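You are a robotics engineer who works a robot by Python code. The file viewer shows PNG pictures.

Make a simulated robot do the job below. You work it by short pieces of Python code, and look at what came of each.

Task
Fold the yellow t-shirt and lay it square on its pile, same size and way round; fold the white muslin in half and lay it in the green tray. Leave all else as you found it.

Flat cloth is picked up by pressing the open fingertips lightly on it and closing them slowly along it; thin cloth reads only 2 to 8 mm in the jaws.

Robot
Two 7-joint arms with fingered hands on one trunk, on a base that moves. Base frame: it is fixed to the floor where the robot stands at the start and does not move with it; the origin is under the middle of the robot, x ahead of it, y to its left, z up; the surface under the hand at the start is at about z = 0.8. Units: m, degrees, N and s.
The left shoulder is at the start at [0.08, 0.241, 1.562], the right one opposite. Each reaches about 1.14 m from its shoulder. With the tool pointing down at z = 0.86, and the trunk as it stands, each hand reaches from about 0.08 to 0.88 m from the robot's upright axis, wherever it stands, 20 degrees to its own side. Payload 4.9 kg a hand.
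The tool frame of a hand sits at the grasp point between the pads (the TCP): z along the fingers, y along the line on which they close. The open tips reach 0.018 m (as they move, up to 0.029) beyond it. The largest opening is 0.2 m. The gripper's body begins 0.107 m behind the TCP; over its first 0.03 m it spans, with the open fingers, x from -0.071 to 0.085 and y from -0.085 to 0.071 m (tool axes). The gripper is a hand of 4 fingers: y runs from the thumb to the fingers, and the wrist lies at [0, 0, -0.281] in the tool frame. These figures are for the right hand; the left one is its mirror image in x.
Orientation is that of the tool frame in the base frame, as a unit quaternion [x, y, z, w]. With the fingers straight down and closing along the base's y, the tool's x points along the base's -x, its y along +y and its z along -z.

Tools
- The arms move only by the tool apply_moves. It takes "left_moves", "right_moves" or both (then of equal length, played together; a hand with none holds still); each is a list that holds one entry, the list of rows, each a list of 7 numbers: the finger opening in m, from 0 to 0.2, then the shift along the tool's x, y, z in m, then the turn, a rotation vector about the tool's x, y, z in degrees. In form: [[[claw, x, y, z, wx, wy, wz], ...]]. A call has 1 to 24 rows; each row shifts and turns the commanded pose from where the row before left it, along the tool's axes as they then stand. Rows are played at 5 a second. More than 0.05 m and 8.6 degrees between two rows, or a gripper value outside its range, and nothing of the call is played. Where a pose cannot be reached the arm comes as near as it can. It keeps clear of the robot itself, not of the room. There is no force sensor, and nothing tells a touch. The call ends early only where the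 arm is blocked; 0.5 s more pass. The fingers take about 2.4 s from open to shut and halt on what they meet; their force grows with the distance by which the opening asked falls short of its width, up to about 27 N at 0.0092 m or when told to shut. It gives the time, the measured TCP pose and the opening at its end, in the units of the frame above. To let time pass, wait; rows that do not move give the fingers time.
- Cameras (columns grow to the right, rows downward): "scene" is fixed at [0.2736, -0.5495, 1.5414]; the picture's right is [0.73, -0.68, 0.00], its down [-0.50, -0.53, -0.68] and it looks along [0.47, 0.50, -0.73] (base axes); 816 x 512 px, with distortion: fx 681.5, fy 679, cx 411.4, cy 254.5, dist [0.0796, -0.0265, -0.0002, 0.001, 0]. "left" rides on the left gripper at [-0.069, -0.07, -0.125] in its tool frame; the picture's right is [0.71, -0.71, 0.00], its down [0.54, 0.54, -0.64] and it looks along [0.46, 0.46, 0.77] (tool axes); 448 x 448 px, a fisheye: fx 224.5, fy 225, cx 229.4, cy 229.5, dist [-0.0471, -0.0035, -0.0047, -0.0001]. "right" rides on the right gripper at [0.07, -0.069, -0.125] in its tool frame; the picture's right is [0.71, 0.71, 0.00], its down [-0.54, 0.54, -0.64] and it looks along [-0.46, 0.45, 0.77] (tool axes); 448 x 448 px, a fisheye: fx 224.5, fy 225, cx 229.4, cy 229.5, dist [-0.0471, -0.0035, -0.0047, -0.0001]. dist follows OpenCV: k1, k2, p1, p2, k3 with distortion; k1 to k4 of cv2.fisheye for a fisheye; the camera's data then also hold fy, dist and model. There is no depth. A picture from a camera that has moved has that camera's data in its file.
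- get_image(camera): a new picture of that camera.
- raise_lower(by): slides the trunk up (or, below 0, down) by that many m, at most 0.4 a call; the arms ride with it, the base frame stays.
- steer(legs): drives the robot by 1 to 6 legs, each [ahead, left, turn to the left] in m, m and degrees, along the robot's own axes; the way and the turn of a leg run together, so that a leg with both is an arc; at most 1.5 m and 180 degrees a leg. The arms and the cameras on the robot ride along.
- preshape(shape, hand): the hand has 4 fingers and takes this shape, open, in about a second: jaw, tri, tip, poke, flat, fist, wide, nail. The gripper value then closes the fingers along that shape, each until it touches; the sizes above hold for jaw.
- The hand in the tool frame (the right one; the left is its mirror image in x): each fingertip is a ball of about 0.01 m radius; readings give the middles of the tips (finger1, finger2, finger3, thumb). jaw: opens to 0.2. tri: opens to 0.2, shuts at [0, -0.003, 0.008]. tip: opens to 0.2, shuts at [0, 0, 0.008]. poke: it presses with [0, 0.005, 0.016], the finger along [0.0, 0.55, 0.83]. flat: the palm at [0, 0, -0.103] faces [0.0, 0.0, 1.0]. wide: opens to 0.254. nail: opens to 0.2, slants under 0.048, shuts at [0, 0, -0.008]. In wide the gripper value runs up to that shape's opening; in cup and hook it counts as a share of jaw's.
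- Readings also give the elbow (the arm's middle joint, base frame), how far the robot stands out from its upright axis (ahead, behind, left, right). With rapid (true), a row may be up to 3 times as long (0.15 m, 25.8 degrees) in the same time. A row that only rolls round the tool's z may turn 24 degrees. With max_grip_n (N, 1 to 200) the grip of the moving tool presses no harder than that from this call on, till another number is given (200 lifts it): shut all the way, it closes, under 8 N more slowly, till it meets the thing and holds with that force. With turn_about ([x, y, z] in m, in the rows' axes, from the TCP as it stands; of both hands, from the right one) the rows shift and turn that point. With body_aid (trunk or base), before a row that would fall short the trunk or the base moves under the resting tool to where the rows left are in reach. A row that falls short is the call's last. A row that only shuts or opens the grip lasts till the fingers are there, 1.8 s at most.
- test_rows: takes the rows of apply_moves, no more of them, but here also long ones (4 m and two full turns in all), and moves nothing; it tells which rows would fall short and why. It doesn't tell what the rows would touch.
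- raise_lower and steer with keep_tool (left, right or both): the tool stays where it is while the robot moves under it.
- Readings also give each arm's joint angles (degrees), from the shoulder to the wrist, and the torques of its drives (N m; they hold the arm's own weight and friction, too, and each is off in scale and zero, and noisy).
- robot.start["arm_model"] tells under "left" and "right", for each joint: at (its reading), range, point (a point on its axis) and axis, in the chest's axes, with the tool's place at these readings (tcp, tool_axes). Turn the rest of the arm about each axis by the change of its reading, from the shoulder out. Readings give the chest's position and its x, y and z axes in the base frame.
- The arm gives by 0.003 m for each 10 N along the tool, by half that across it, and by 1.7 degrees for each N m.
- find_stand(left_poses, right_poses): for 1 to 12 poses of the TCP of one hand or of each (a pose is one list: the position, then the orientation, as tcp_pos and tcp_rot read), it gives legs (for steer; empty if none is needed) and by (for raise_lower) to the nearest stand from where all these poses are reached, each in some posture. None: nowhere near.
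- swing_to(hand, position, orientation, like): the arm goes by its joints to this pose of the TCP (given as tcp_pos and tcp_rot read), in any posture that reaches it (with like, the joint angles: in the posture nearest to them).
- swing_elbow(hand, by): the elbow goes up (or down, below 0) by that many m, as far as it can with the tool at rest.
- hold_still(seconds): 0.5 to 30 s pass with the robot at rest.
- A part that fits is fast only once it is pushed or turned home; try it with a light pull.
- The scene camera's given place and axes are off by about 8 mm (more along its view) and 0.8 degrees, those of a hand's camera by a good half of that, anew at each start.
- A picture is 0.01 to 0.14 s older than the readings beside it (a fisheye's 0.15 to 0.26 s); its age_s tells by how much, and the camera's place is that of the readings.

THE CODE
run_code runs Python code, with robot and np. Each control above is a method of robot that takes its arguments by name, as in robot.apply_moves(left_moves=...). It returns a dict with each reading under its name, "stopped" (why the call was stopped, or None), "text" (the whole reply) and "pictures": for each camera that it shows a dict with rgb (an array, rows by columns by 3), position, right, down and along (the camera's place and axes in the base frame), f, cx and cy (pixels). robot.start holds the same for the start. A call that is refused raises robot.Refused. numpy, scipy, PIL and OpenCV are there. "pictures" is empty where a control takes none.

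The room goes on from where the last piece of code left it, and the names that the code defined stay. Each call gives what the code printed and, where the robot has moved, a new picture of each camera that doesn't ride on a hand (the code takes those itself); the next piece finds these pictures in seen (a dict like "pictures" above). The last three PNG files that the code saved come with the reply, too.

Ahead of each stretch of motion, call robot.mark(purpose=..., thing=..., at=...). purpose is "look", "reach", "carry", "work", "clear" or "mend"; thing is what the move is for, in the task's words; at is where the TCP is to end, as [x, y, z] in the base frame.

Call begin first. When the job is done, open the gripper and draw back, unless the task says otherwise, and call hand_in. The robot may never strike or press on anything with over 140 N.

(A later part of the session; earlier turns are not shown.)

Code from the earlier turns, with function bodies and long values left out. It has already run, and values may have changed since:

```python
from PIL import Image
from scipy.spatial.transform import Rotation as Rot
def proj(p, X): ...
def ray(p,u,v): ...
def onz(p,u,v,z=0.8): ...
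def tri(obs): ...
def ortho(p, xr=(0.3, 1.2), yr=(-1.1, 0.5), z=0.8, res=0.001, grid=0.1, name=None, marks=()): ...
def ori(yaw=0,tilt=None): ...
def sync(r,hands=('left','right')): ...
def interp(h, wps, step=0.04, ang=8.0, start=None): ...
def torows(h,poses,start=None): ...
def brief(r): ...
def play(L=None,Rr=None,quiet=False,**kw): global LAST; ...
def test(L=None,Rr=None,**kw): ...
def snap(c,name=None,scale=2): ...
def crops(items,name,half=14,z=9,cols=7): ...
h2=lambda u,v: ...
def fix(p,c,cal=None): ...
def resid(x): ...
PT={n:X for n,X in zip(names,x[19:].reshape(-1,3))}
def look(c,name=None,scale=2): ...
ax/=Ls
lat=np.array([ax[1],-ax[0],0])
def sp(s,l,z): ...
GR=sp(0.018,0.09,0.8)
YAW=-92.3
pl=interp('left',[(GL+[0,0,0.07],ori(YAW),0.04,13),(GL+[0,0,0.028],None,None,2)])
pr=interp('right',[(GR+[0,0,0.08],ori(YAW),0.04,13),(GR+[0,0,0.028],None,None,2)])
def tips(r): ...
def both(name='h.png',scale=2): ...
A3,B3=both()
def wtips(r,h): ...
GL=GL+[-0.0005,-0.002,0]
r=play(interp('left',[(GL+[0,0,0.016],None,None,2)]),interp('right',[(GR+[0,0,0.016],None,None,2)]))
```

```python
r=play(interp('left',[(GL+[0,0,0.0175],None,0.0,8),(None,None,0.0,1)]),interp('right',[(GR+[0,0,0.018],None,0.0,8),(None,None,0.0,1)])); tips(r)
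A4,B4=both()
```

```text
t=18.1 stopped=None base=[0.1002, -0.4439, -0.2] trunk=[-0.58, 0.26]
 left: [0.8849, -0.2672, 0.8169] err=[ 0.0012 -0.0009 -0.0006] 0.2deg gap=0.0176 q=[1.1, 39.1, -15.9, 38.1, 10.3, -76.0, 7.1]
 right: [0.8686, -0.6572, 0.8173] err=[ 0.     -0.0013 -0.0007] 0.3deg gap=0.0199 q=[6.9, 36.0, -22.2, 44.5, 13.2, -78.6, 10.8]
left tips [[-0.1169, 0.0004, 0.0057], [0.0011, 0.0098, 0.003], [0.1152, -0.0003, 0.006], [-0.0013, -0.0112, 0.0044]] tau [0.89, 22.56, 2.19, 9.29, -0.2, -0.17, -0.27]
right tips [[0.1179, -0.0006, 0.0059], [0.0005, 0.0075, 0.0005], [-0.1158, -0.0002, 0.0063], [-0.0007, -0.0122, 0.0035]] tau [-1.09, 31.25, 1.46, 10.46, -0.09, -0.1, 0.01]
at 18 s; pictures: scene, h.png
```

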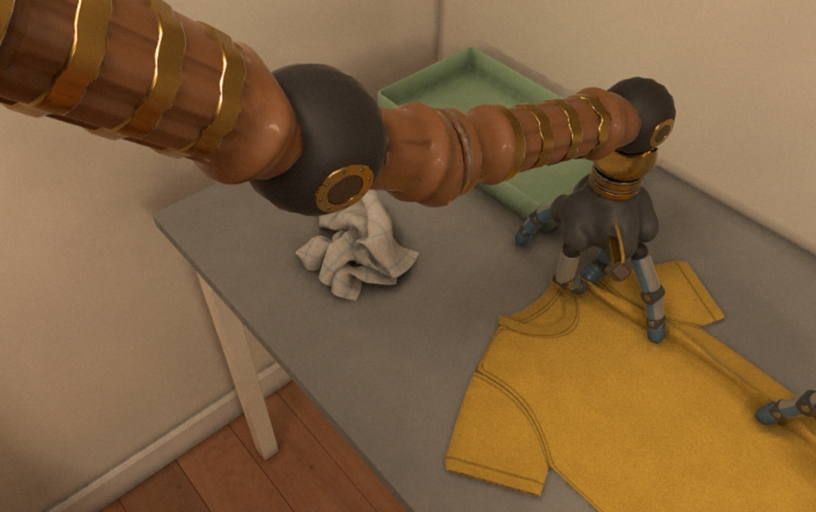

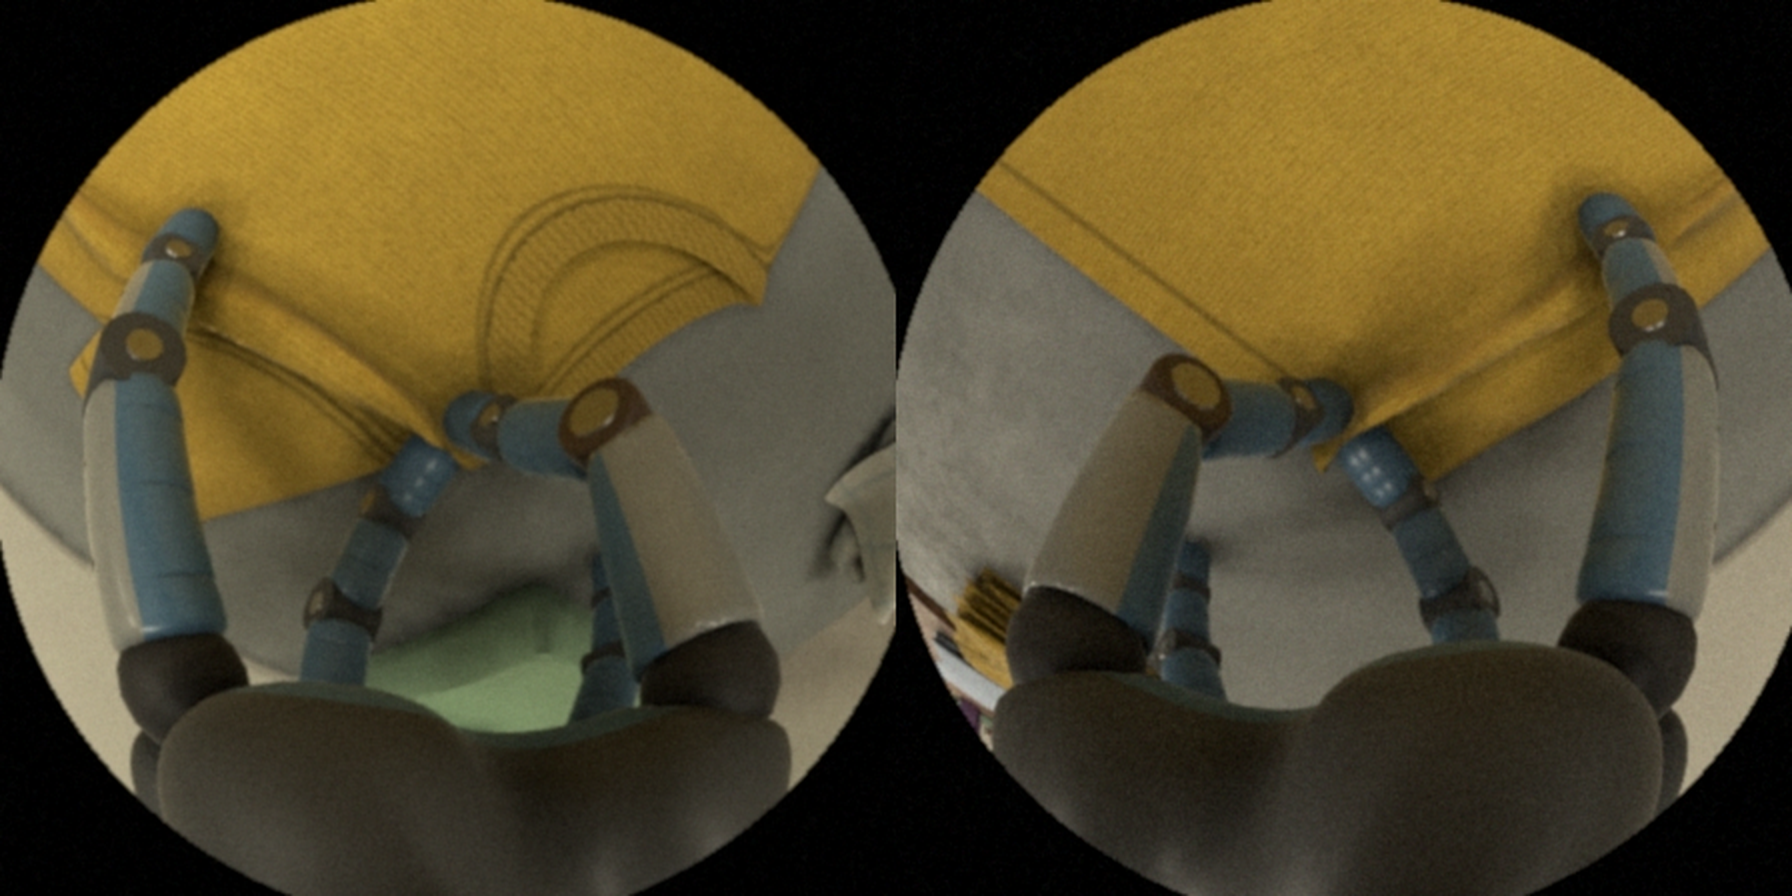

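```python
def tl(a,yaw=YAW):   # fingers lean by a degrees toward the tool's +y side
    return ori(yaw)*Rot.from_euler('x',-a,degrees=True)
print(tl(30).apply([0,0,1]))
def P2(dx,z,a,g=0.0,n=None):
    o=[]
    for G in (GL,GR):
        q=G+lat*dx; q=q.copy(); q[2]=z
        o.append((q,tl(a),g) if n is None else (q,tl(a),g,n))
    return o
def pair(wps,**k):
    return interp('left',[w[0] for w in wps],**k),interp('right',[w[1] for w in wps],**k)
test(*pair([P2(0,0.87,0,n=3),P2(0.085,1.175,15,n=10),P2(-0.27,0.835,30,n=11)]))
robot.mark(purpose='work',thing='yellow t-shirt',at=[0.61,-0.255,0.835])
r=play(*pair([P2(0,0.83,0,n=1),P2(0.005,0.89,0,n=3)])); tips(r)
A5,B5=both()
```

```text
[ 0.4995972 -0.0200659 -0.8660254]
every row is in reach
left fingertips at the last pose, as now bent (base frame): [[0.612, -0.373, 0.83], [0.623, -0.256, 0.837], [0.621, -0.141, 0.83], [0.606, -0.256, 0.826]]
right fingertips at the last pose, as now bent (base frame): [[0.606, -0.529, 0.829], [0.606, -0.647, 0.837], [0.597, -0.762, 0.829], [0.59, -0.646, 0.825]]
t=20.1 stopped=None base=[0.1001, -0.4439, -0.3] trunk=[-0.58, 0.26]
 left: [0.8879, -0.2669, 0.8908] err=[-0.0008 -0.0004  0.0008] 0.2deg gap=0.0176 q=[3.0, 36.1, -15.9, 54.0, 9.2, -88.7, 8.0]
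 right: [0.8728, -0.6573, 0.8891] err=[-0.0008 -0.0012 -0.0009] 0.2deg gap=0.0197 q=[8.8, 34.3, -21.9, 57.8, 12.1, -90.0, 11.6]
left tips [[-0.1166, 0.0004, 0.0061], [-0.0009, 0.0088, 0.0027], [0.1152, -0.0003, 0.006], [-0.0013, -0.0112, 0.0044]] tau [0.88, 22.73, 2.76, 9.62, -0.15, -0.06, -0.25]
right tips [[0.1169, 0.0005, 0.0068], [0.0005, 0.0075, 0.0005], [-0.1158, -0.0002, 0.0063], [-0.0007, -0.0122, 0.0035]] tau [-0.96, 31.95, 1.92, 11.67, 0.01, -0.05, -0.02]
at 22 s; pictures: scene, h.png
```

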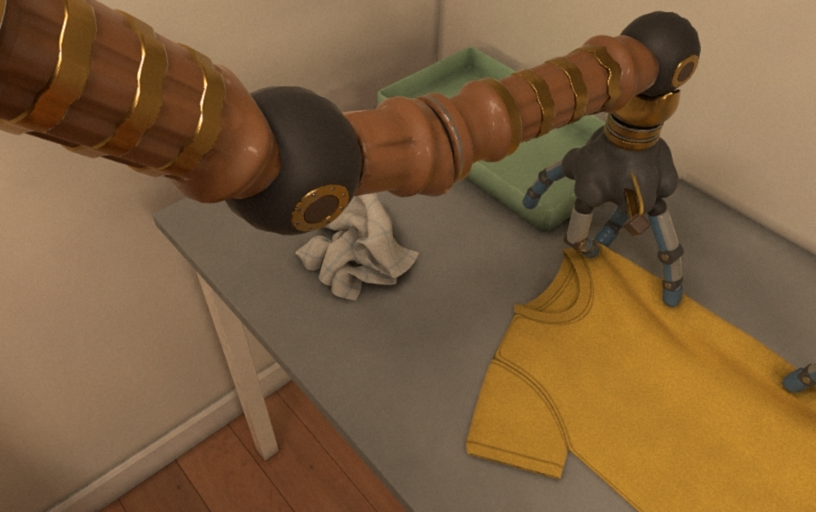

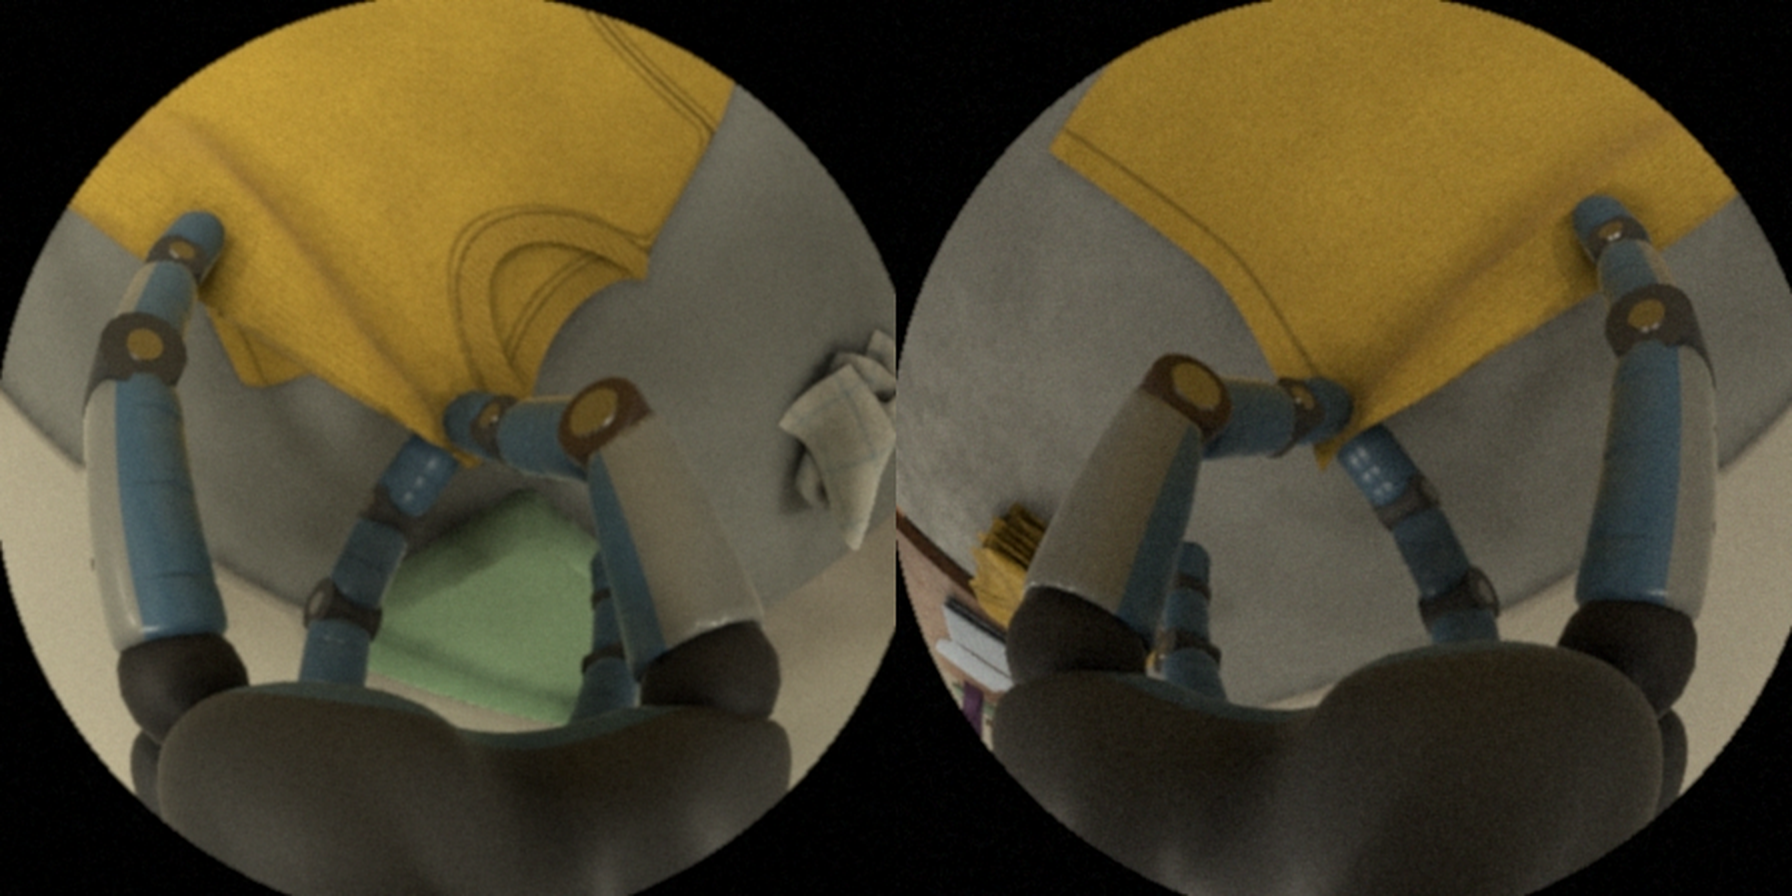

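```python
GL=GL+ax*0.002; GR=GR-ax*0.002
r=play(*pair([P2(0.03,1.02,7,n=5),P2(0.08,1.15,14,n=5),P2(0.085,1.172,15,n=2)])); tips(r)
A6,B6=both(); S6=look('scene','s.png')
```

```text
t=27.5 stopped=None base=[0.1001, -0.4439, -0.3] trunk=[-0.58, 0.26]
 left: [0.968, -0.268, 1.1729] err=[-0.0007 -0.0004  0.0009] 0.1deg gap=0.0176 q=[4.7, 44.5, -15.4, 78.2, 9.4, -106.1, 9.8]
 right: [0.9539, -0.662, 1.1715] err=[ 0.0005 -0.0007 -0.0005] 0.3deg gap=0.0197 q=[10.4, 43.6, -20.7, 81.1, 12.5, -107.1, 13.9]
left tips [[-0.1166, 0.0004, 0.0061], [-0.0009, 0.0088, 0.0027], [0.1152, -0.0003, 0.006], [0.0002, -0.0102, 0.0038]] tau [1.36, 25.02, 4.28, 9.3, -0.22, 0.36, -0.24]
right tips [[0.1169, 0.0005, 0.0068], [0.0005, 0.0075, 0.0005], [-0.1158, -0.0002, 0.0063], [-0.0007, -0.0122, 0.0035]] tau [-0.38, 34.06, 2.82, 11.59, -0.19, 0.42, -0.02]
at 29 s; pictures: scene, h.png, s.png
```

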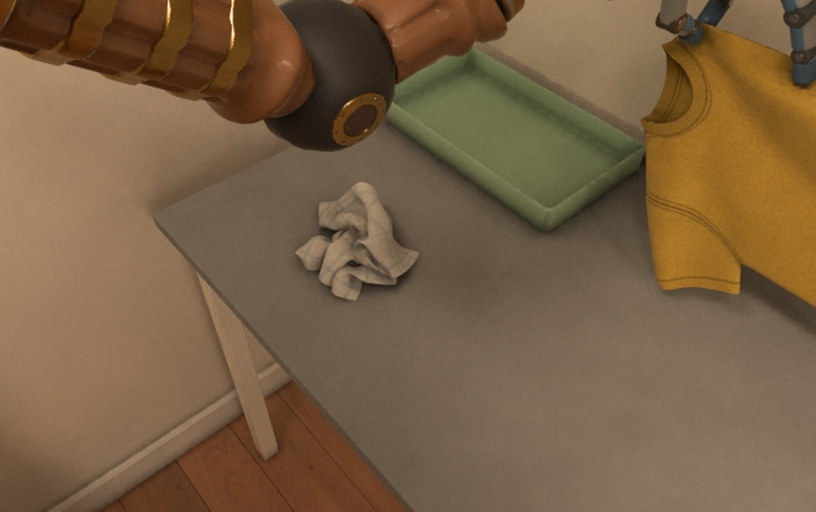

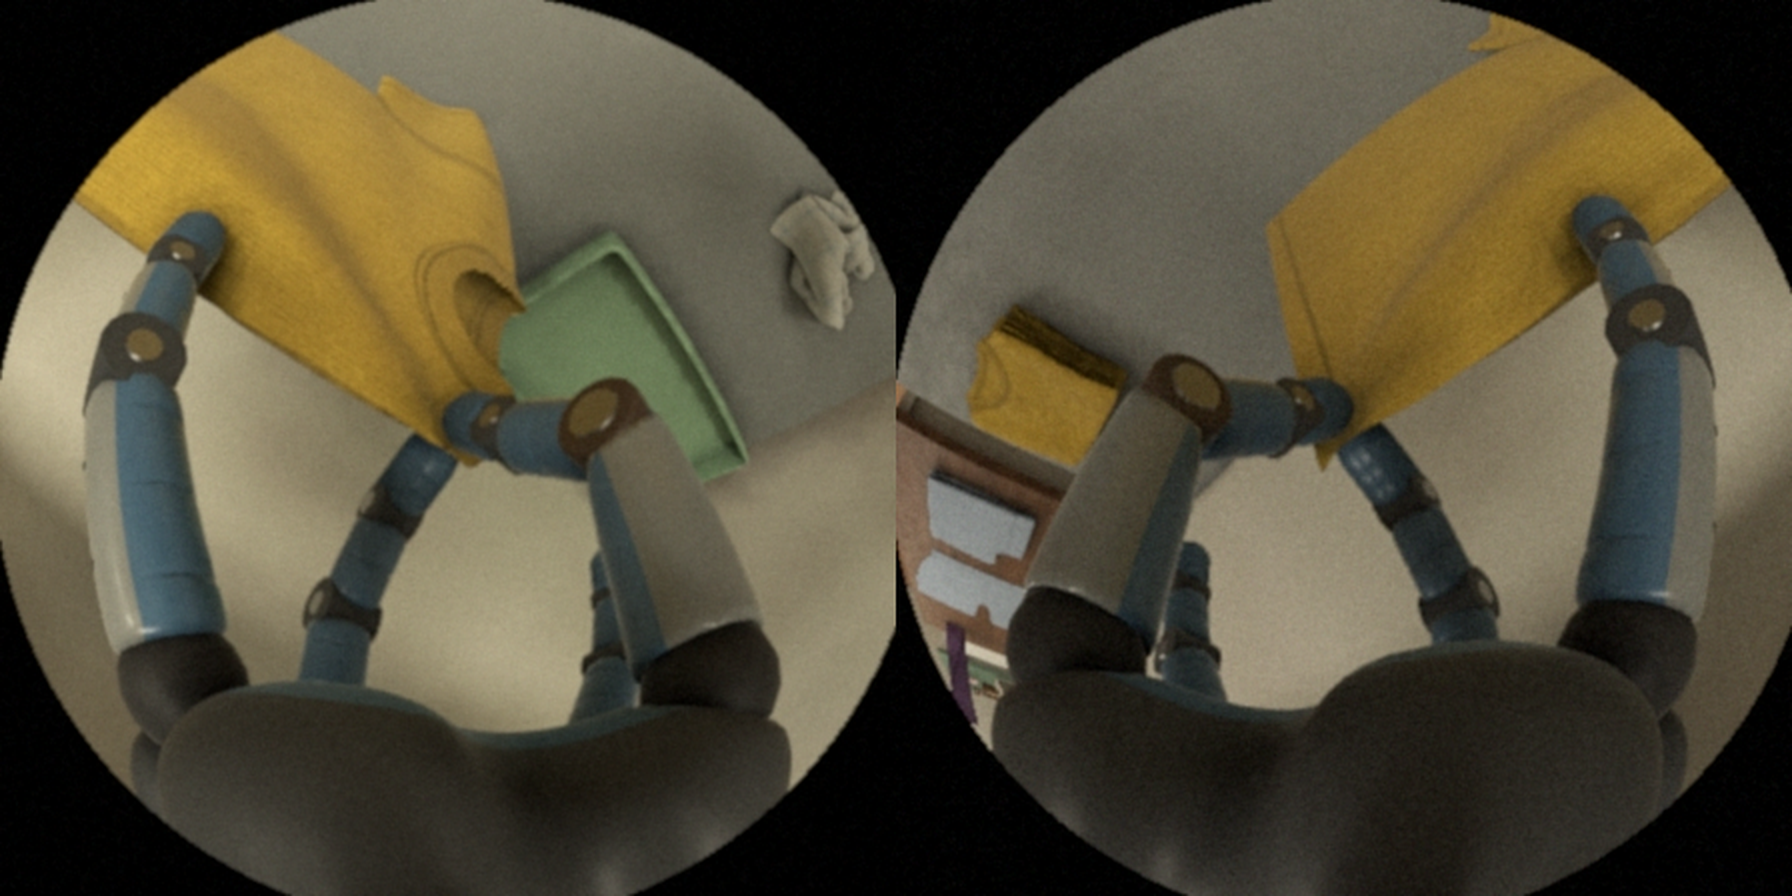

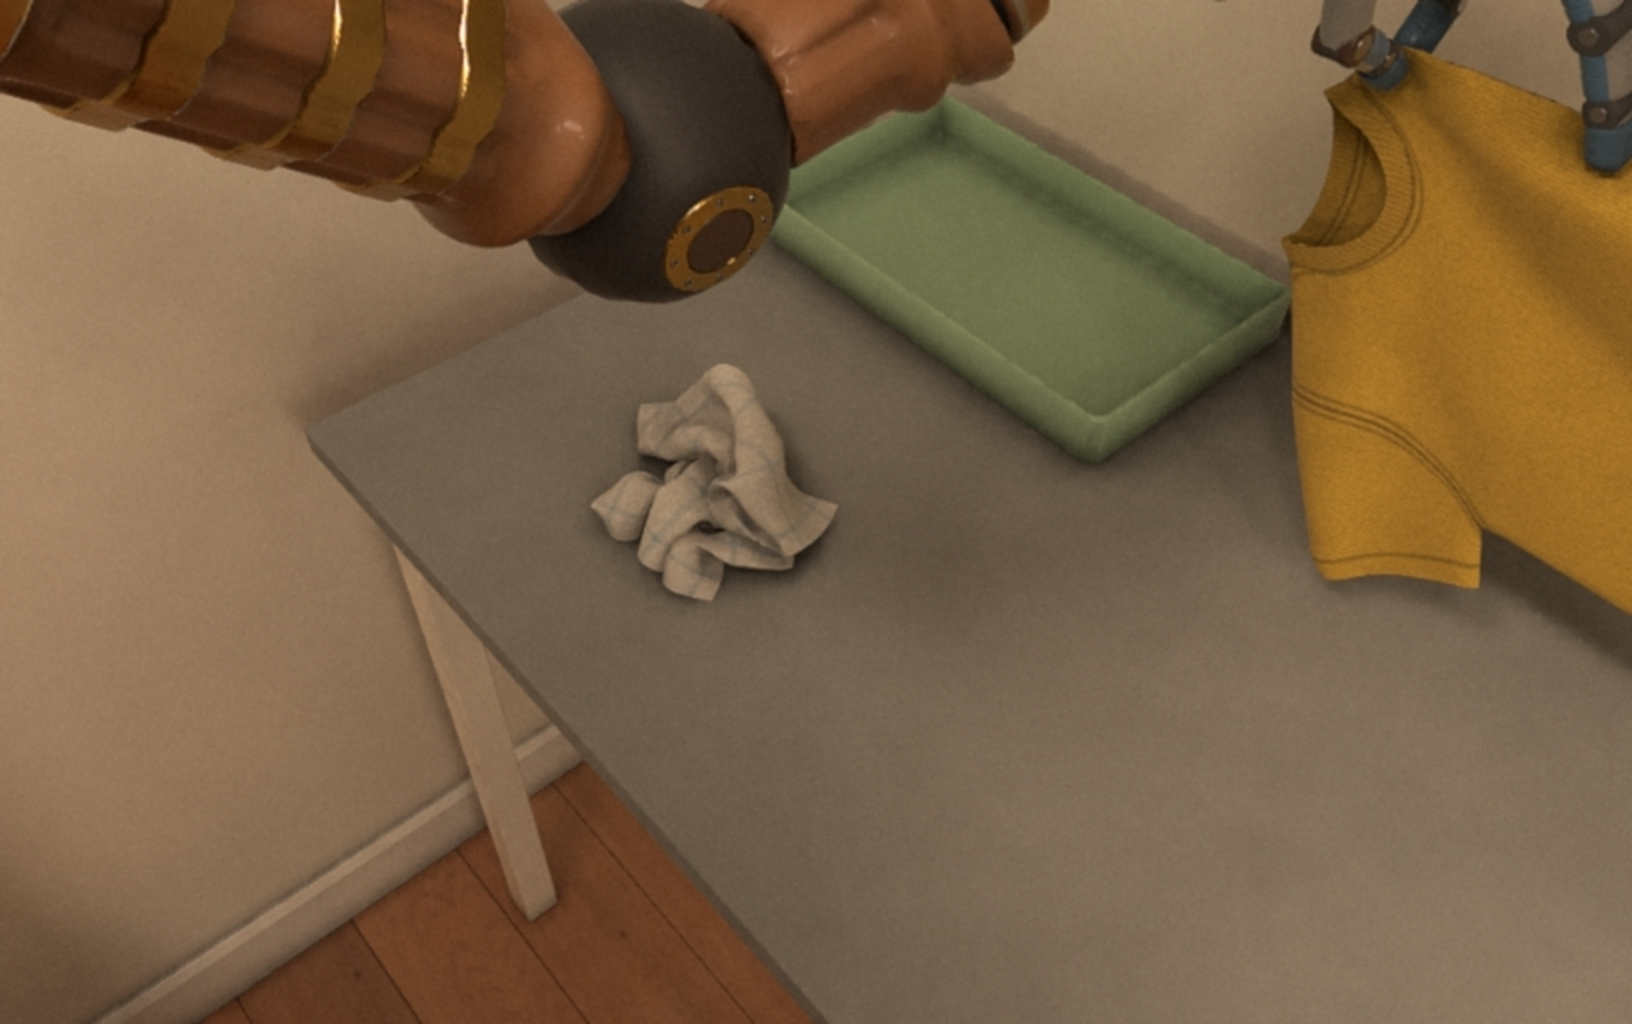

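```python
print(tri([(S6,*h2(1325,579)),(A6,*h2(473,113))]))
print(tri([(S6,*h2(1479,587)),(A6,*h2(385,76))]))
print(onz(S6,*h2(1325,579),0.8))
```

```text
(array([ 0.93730458, -0.35507439,  0.83023711]), array([0.0019, 0.0019]))
(array([ 0.94855817, -0.43629352,  0.88481783]), array([0.0002, 0.0002]))
[ 0.96469102 -0.34499801  0.8       ]
at 29 s; pictures: none, as the robot has not moved
```

```python
test(*pair([P2(0.068,1.14,15,n=2),P2(0.0,1.09,17,n=4),P2(-0.09,1.01,20,n=5),P2(-0.30,0.835,30,n=10)]))
r=play(*pair([P2(0.068,1.14,15,n=2),P2(0.0,1.09,17,n=4),P2(-0.09,1.01,20,n=5)]))
A7,B7=both(); S7=look('scene','s.png')
```

```text
every row is in reach
left fingertips at the last pose, as now bent (base frame): [[0.582, -0.369, 0.83], [0.593, -0.254, 0.837], [0.591, -0.138, 0.83], [0.577, -0.253, 0.827]]
right fingertips at the last pose, as now bent (base frame): [[0.576, -0.531, 0.828], [0.576, -0.647, 0.837], [0.567, -0.763, 0.829], [0.56, -0.647, 0.825]]
t=32.3 stopped=None base=[0.1001, -0.4439, -0.2] trunk=[-0.58, 0.26]
 left: [0.7926, -0.261, 1.0103] err=[-0.0013 -0.0003  0.0003] 0.1deg gap=0.0176 q=[9.8, 11.6, -17.6, 105.1, 1.5, -96.0, 6.6]
 right: [0.7777, -0.6555, 1.0097] err=[-0.0009 -0.0012 -0.0003] 0.3deg gap=0.0197 q=[18.3, 10.5, -25.5, 107.1, 1.1, -96.8, 10.1]
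at 34 s; pictures: scene, h.png, s.png
```

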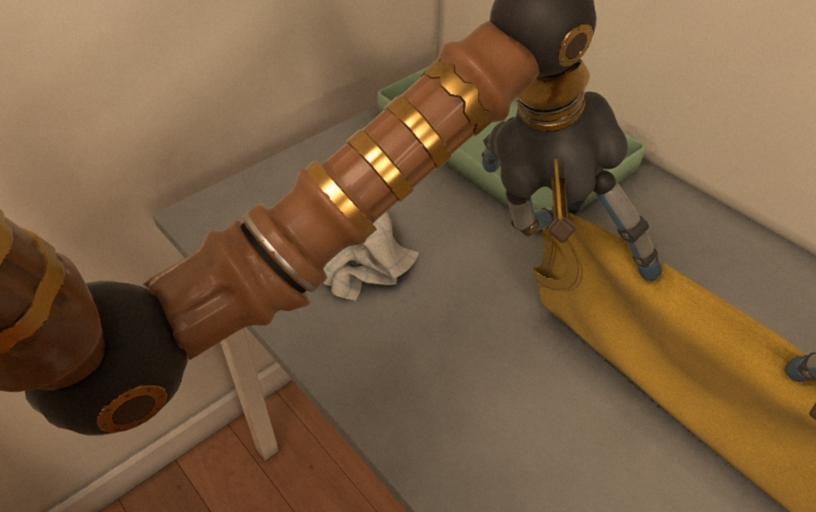

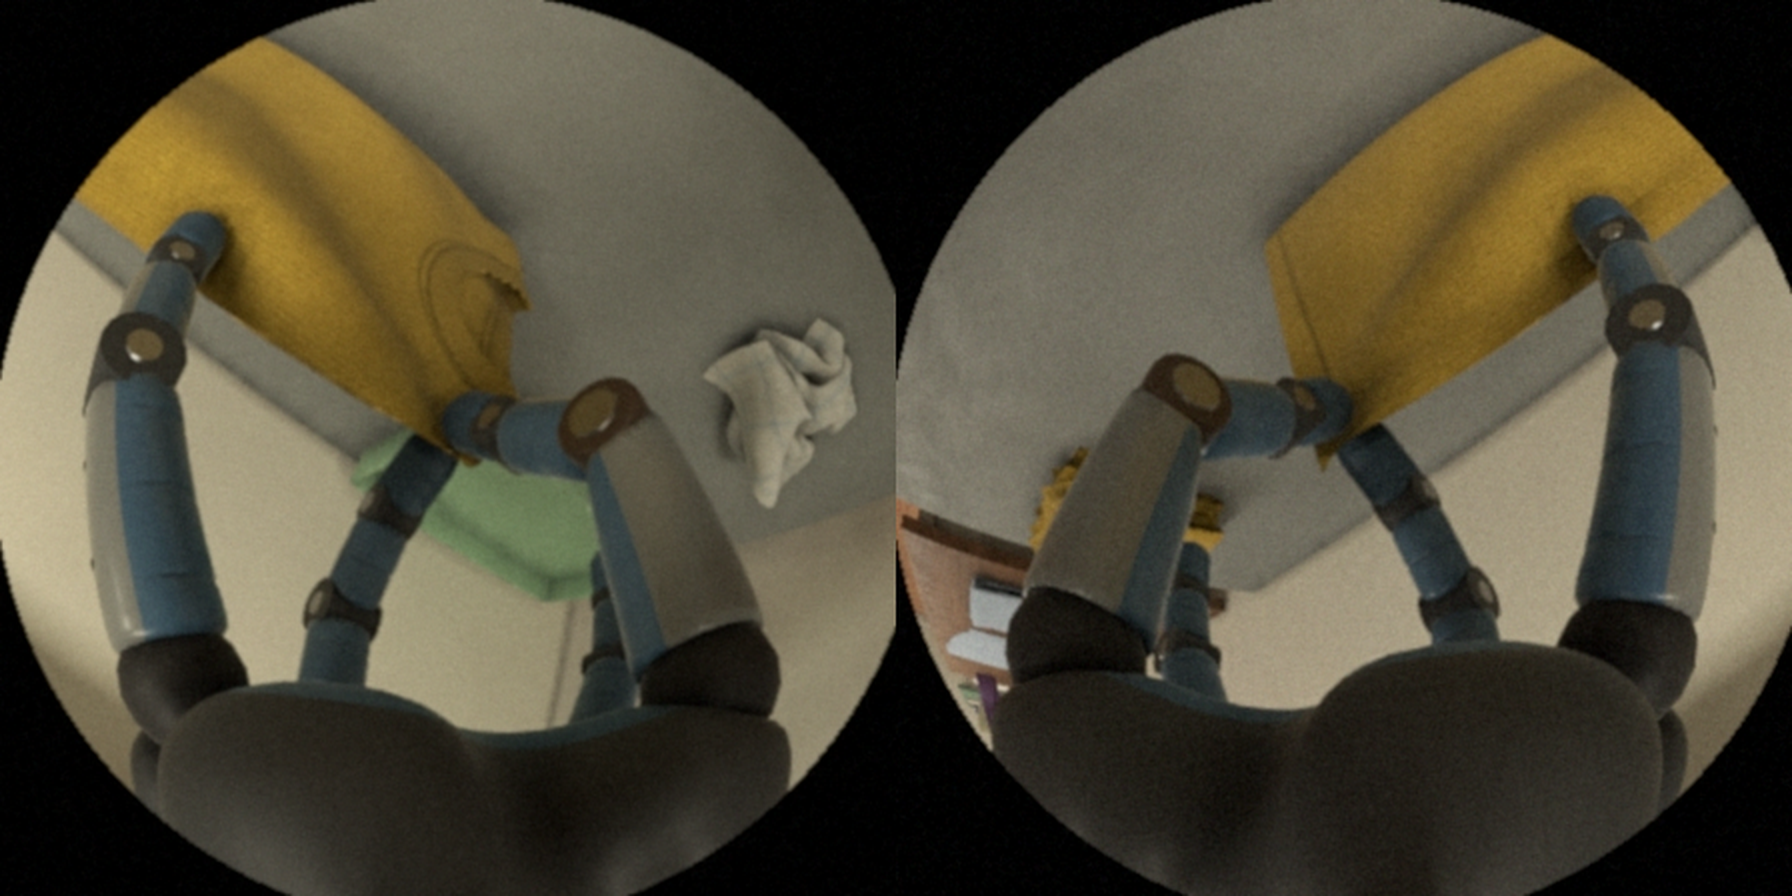

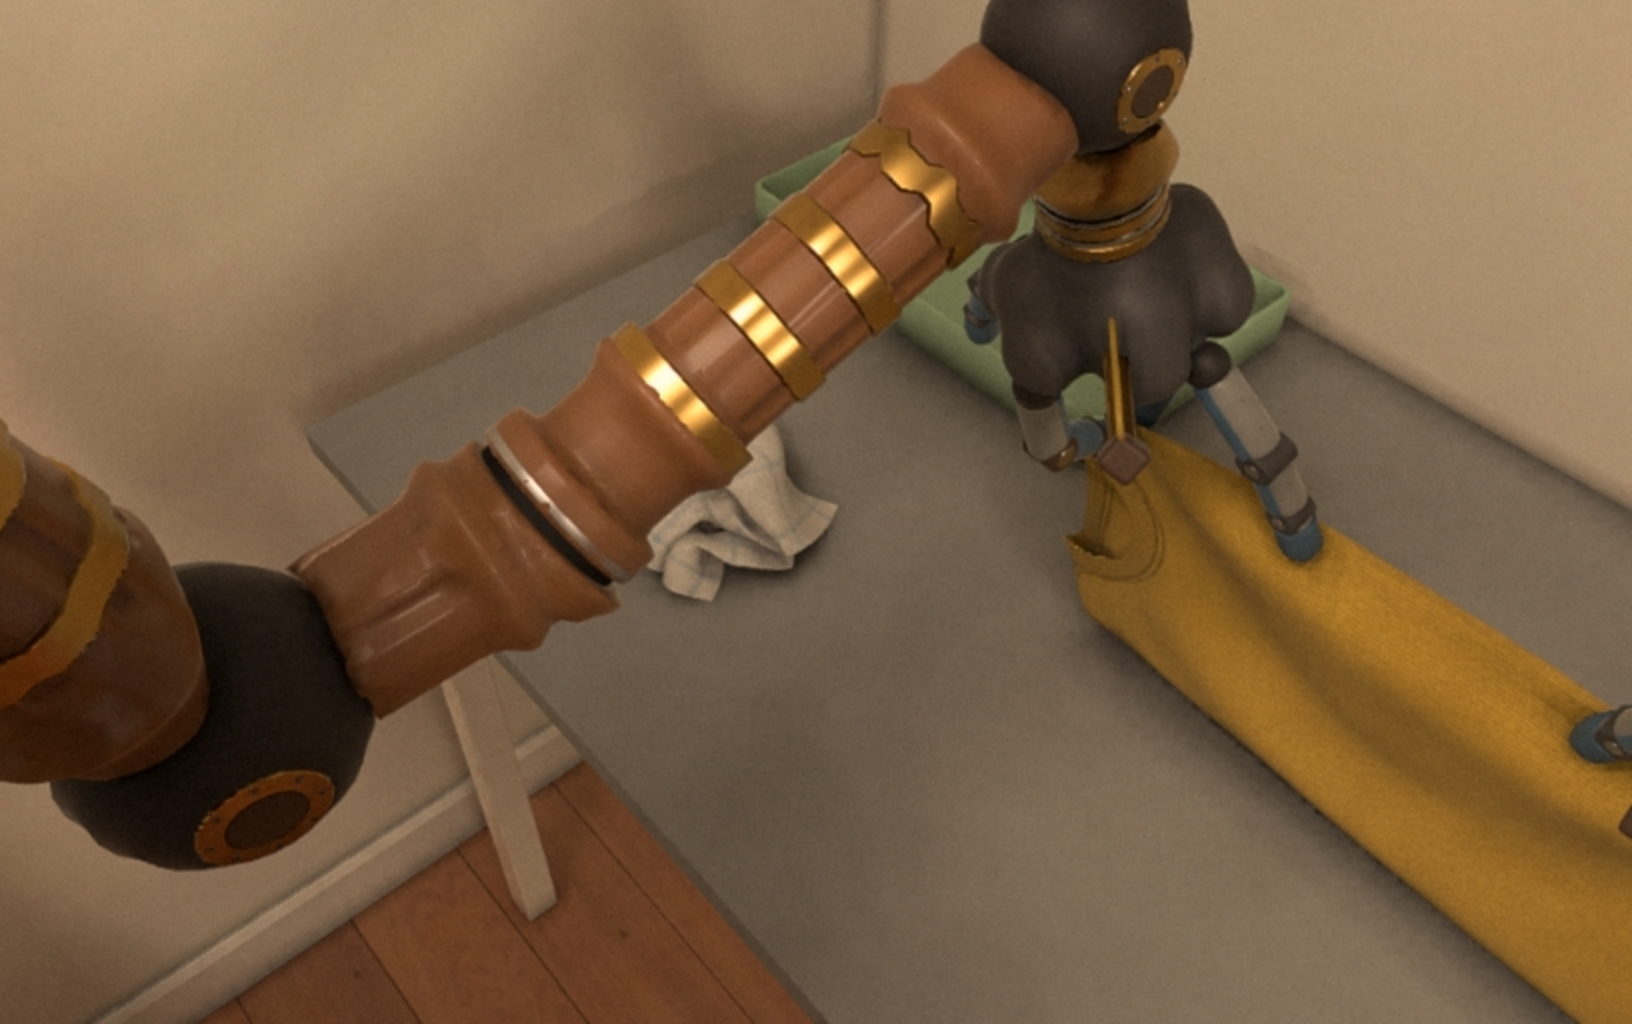

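```python
r=play(*pair([P2(-0.19,0.915,25,n=5),P2(-0.265,0.85,30,n=4),P2(-0.29,0.833,30,n=2)]))
A8,B8=both(); S8=look('scene','s.png')
```

```text
t=37.3 stopped=None base=[0.1001, -0.4439, -0.2] trunk=[-0.58, 0.26]
 left: [0.5928, -0.2533, 0.8334] err=[-0.0012 -0.0006  0.0004] 0.4deg gap=0.0176 q=[11.4, -23.6, -12.6, 110.8, -4.5, -57.7, -1.7]
 right: [0.5781, -0.6473, 0.8322] err=[-0.0006 -0.0009 -0.0008] 0.1deg gap=0.0197 q=[11.3, -25.2, -12.5, 111.6, -6.6, -57.0, 2.7]
at 37 s; pictures: scene, h.png, s.png
```

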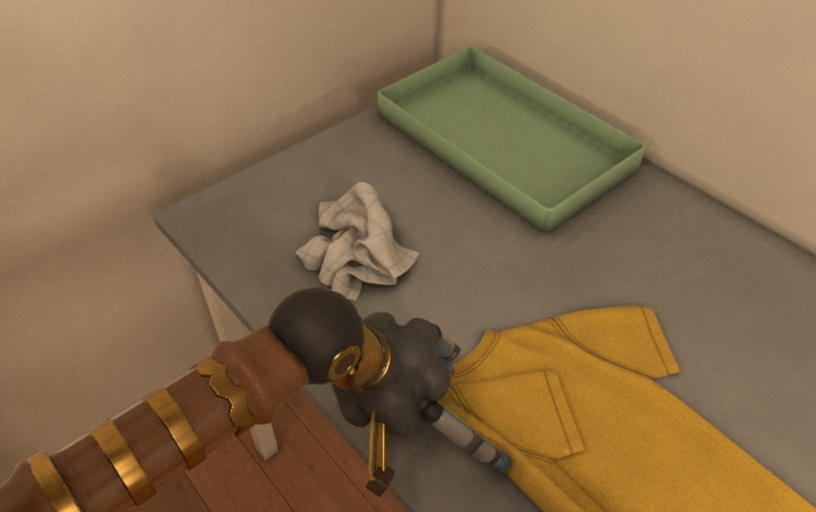

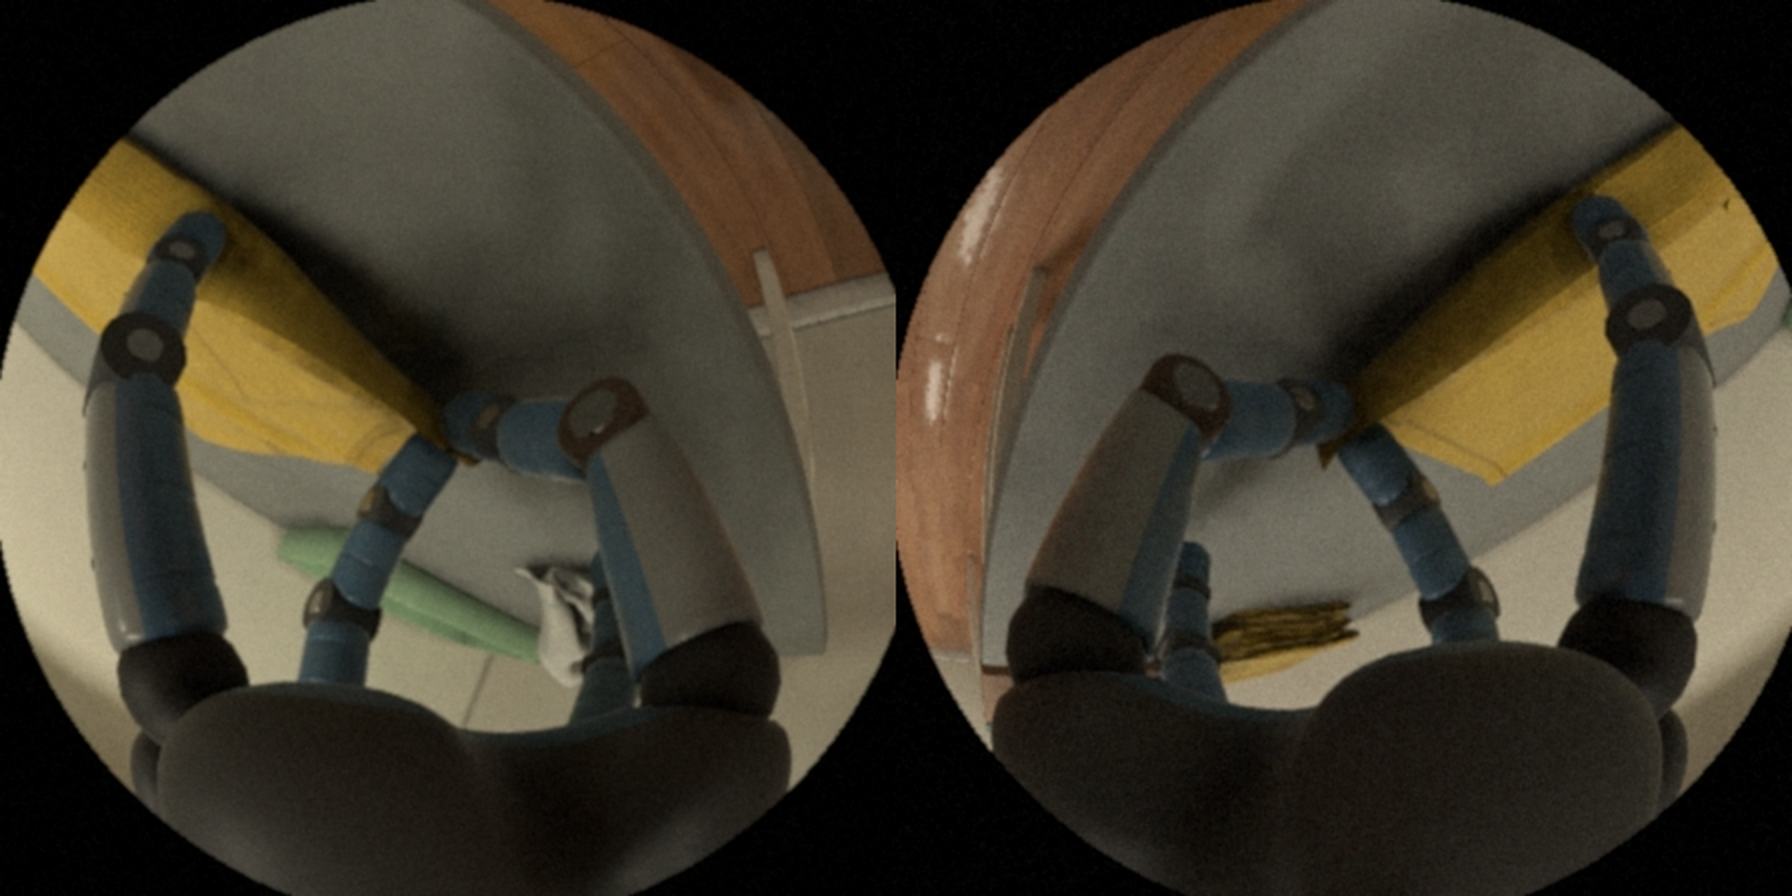

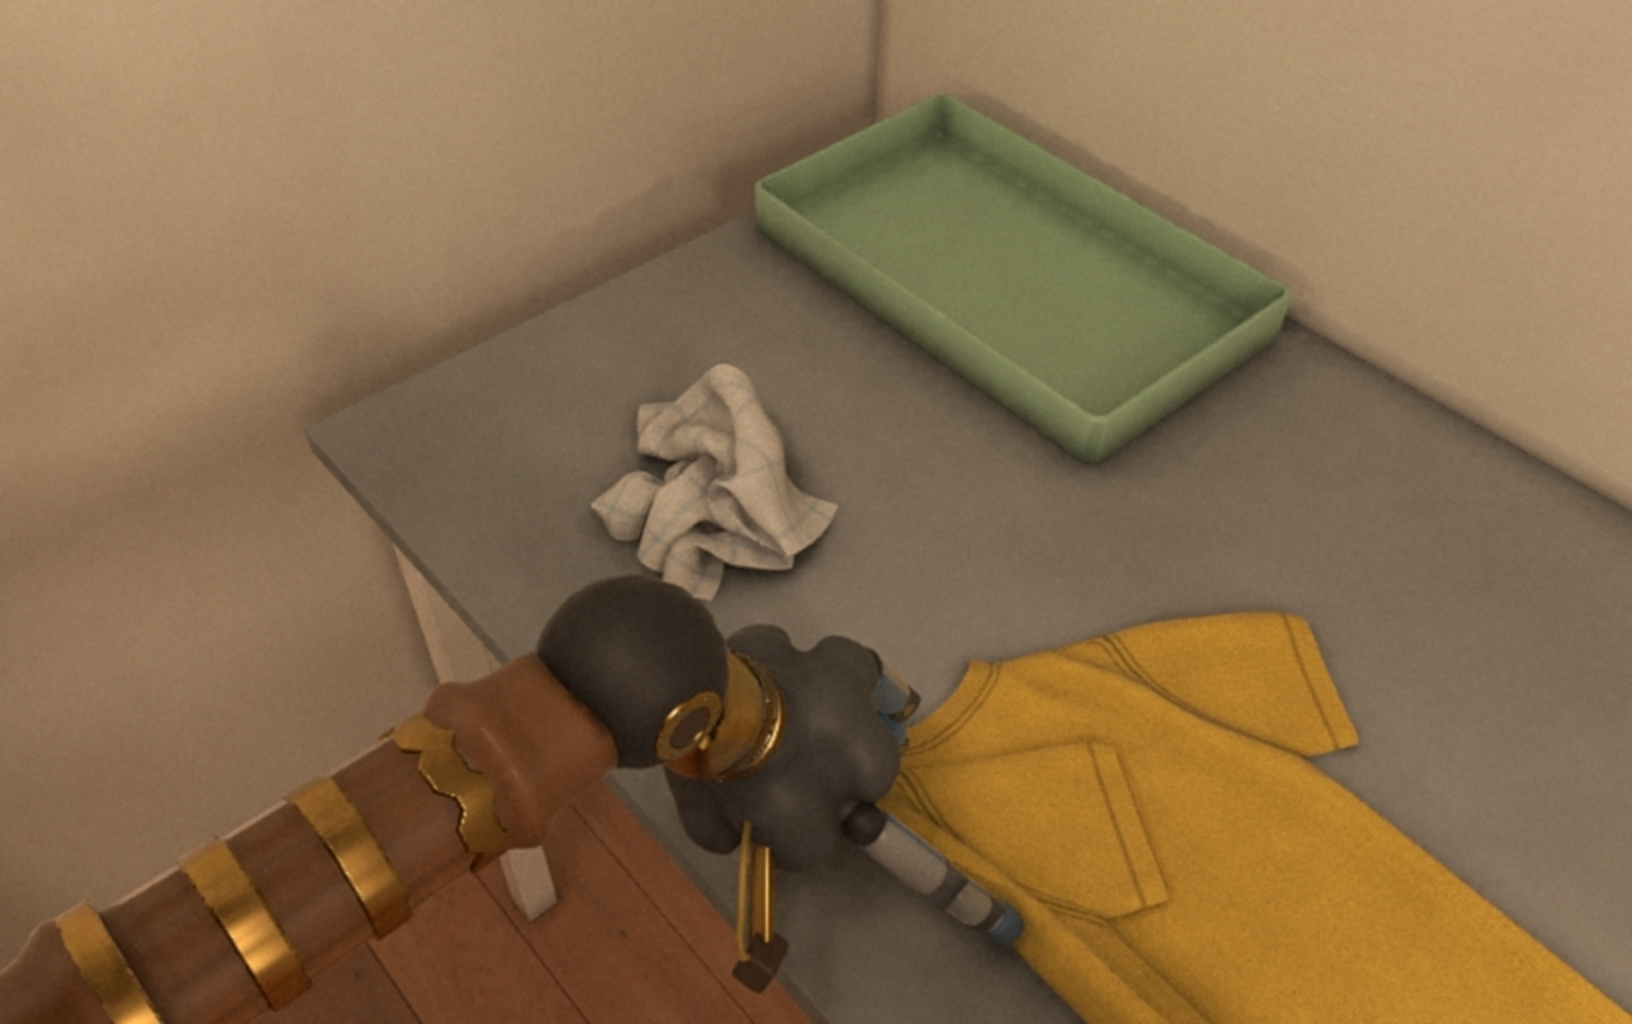

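```python
ortho(S8,xr=(0.5,1.05),yr=(-0.7,-0.15),z=0.804,res=0.0005,grid=0.05,name='o1.png');
ortho(B8,xr=(0.5,1.05),yr=(-0.75,-0.2),z=0.806,res=0.0006,grid=0.05,name='o2.png');
```

```text
at 37 s; pictures: o1.png, o2.png
```

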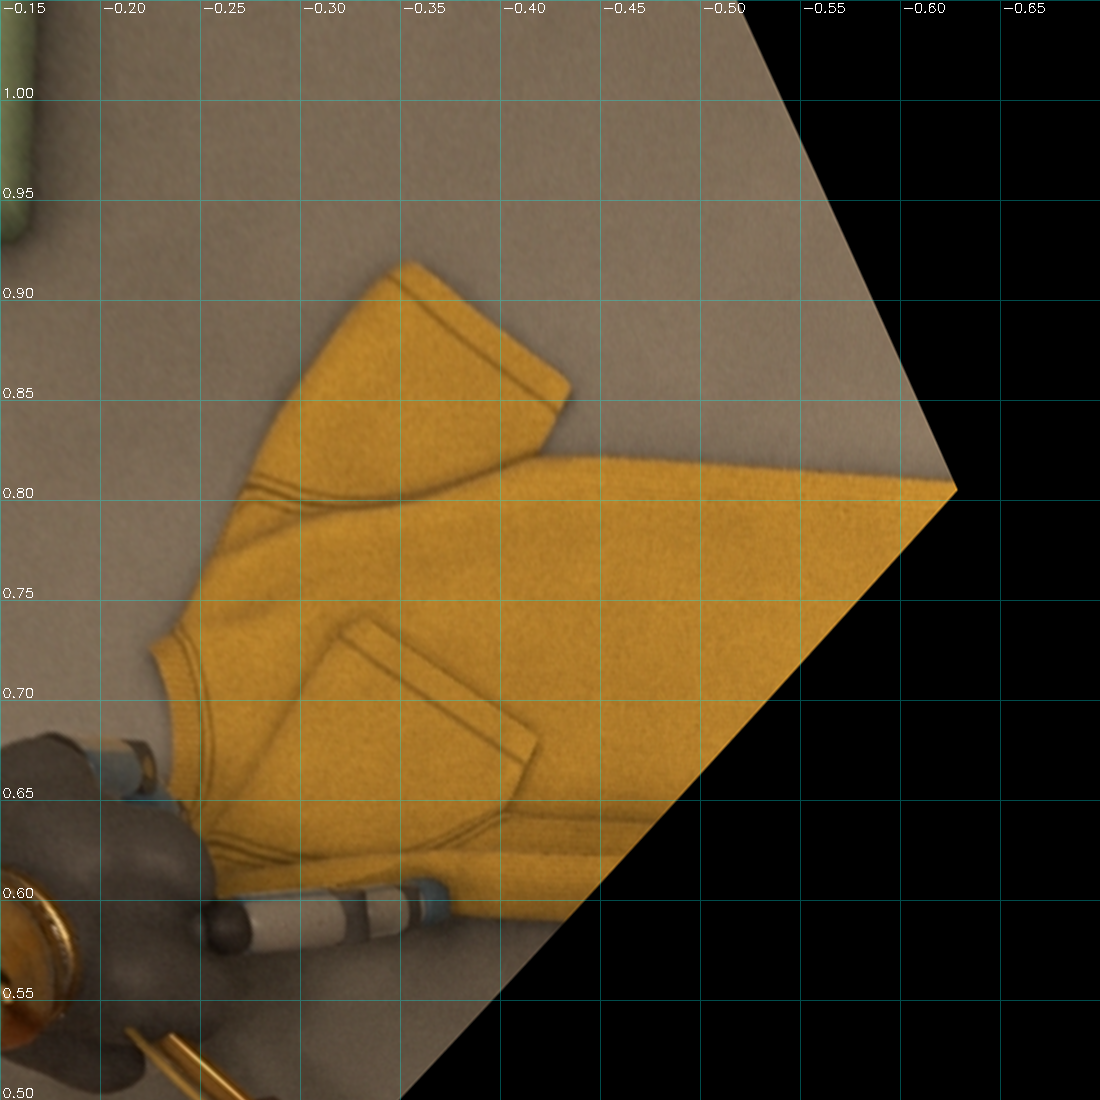

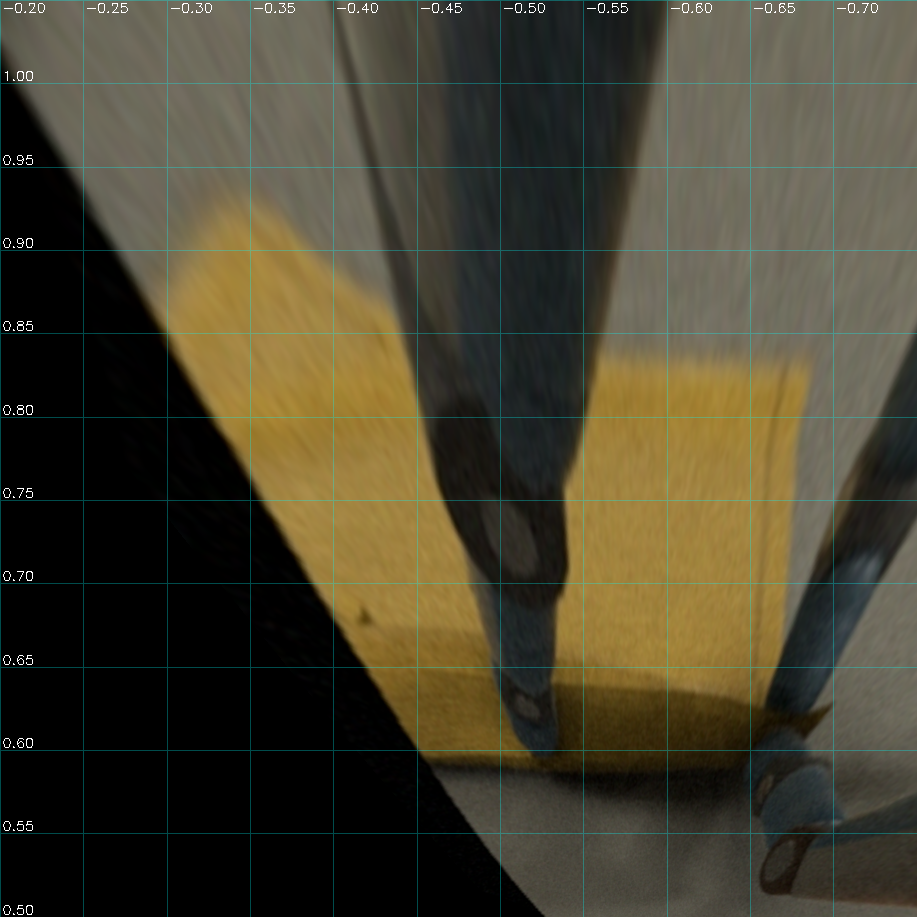

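```python
r=play(*pair([P2(-0.316,0.831,30,n=3)]),quiet=True)
robot.mark(purpose='clear',thing='yellow t-shirt',at=[0.54,-0.25,0.90])
r=play(*pair([P2(-0.316,0.834,30,0.028,n=3),P2(-0.335,0.858,28,0.04,n=2),P2(-0.33,0.91,20,0.04,n=2),P2(-0.26,0.97,8,0.04,n=3)]))
A9,B9=both(); S9=look('scene','s.png')
ortho(S9,xr=(0.5,1.05),yr=(-0.7,-0.15),z=0.804,res=0.0005,grid=0.05,name='o1.png');
```

```text
t=41.5 stopped=None base=[0.1003, -0.4439, -0.3] trunk=[-0.58, 0.26]
 left: [0.6231, -0.2545, 0.9701] err=[-0.0009 -0.0006  0.0001] 0.2deg gap=0.0395 q=[11.4, -4.1, -17.2, 118.9, -1.9, -106.8, 3.2]
 right: [0.6086, -0.6489, 0.9697] err=[-0.0001 -0.0013 -0.0003] 0.3deg gap=0.0412 q=[10.1, -5.8, -15.0, 120.6, -2.5, -106.7, 5.6]
at 41 s; pictures: scene, h.png, s.png, o1.png
```

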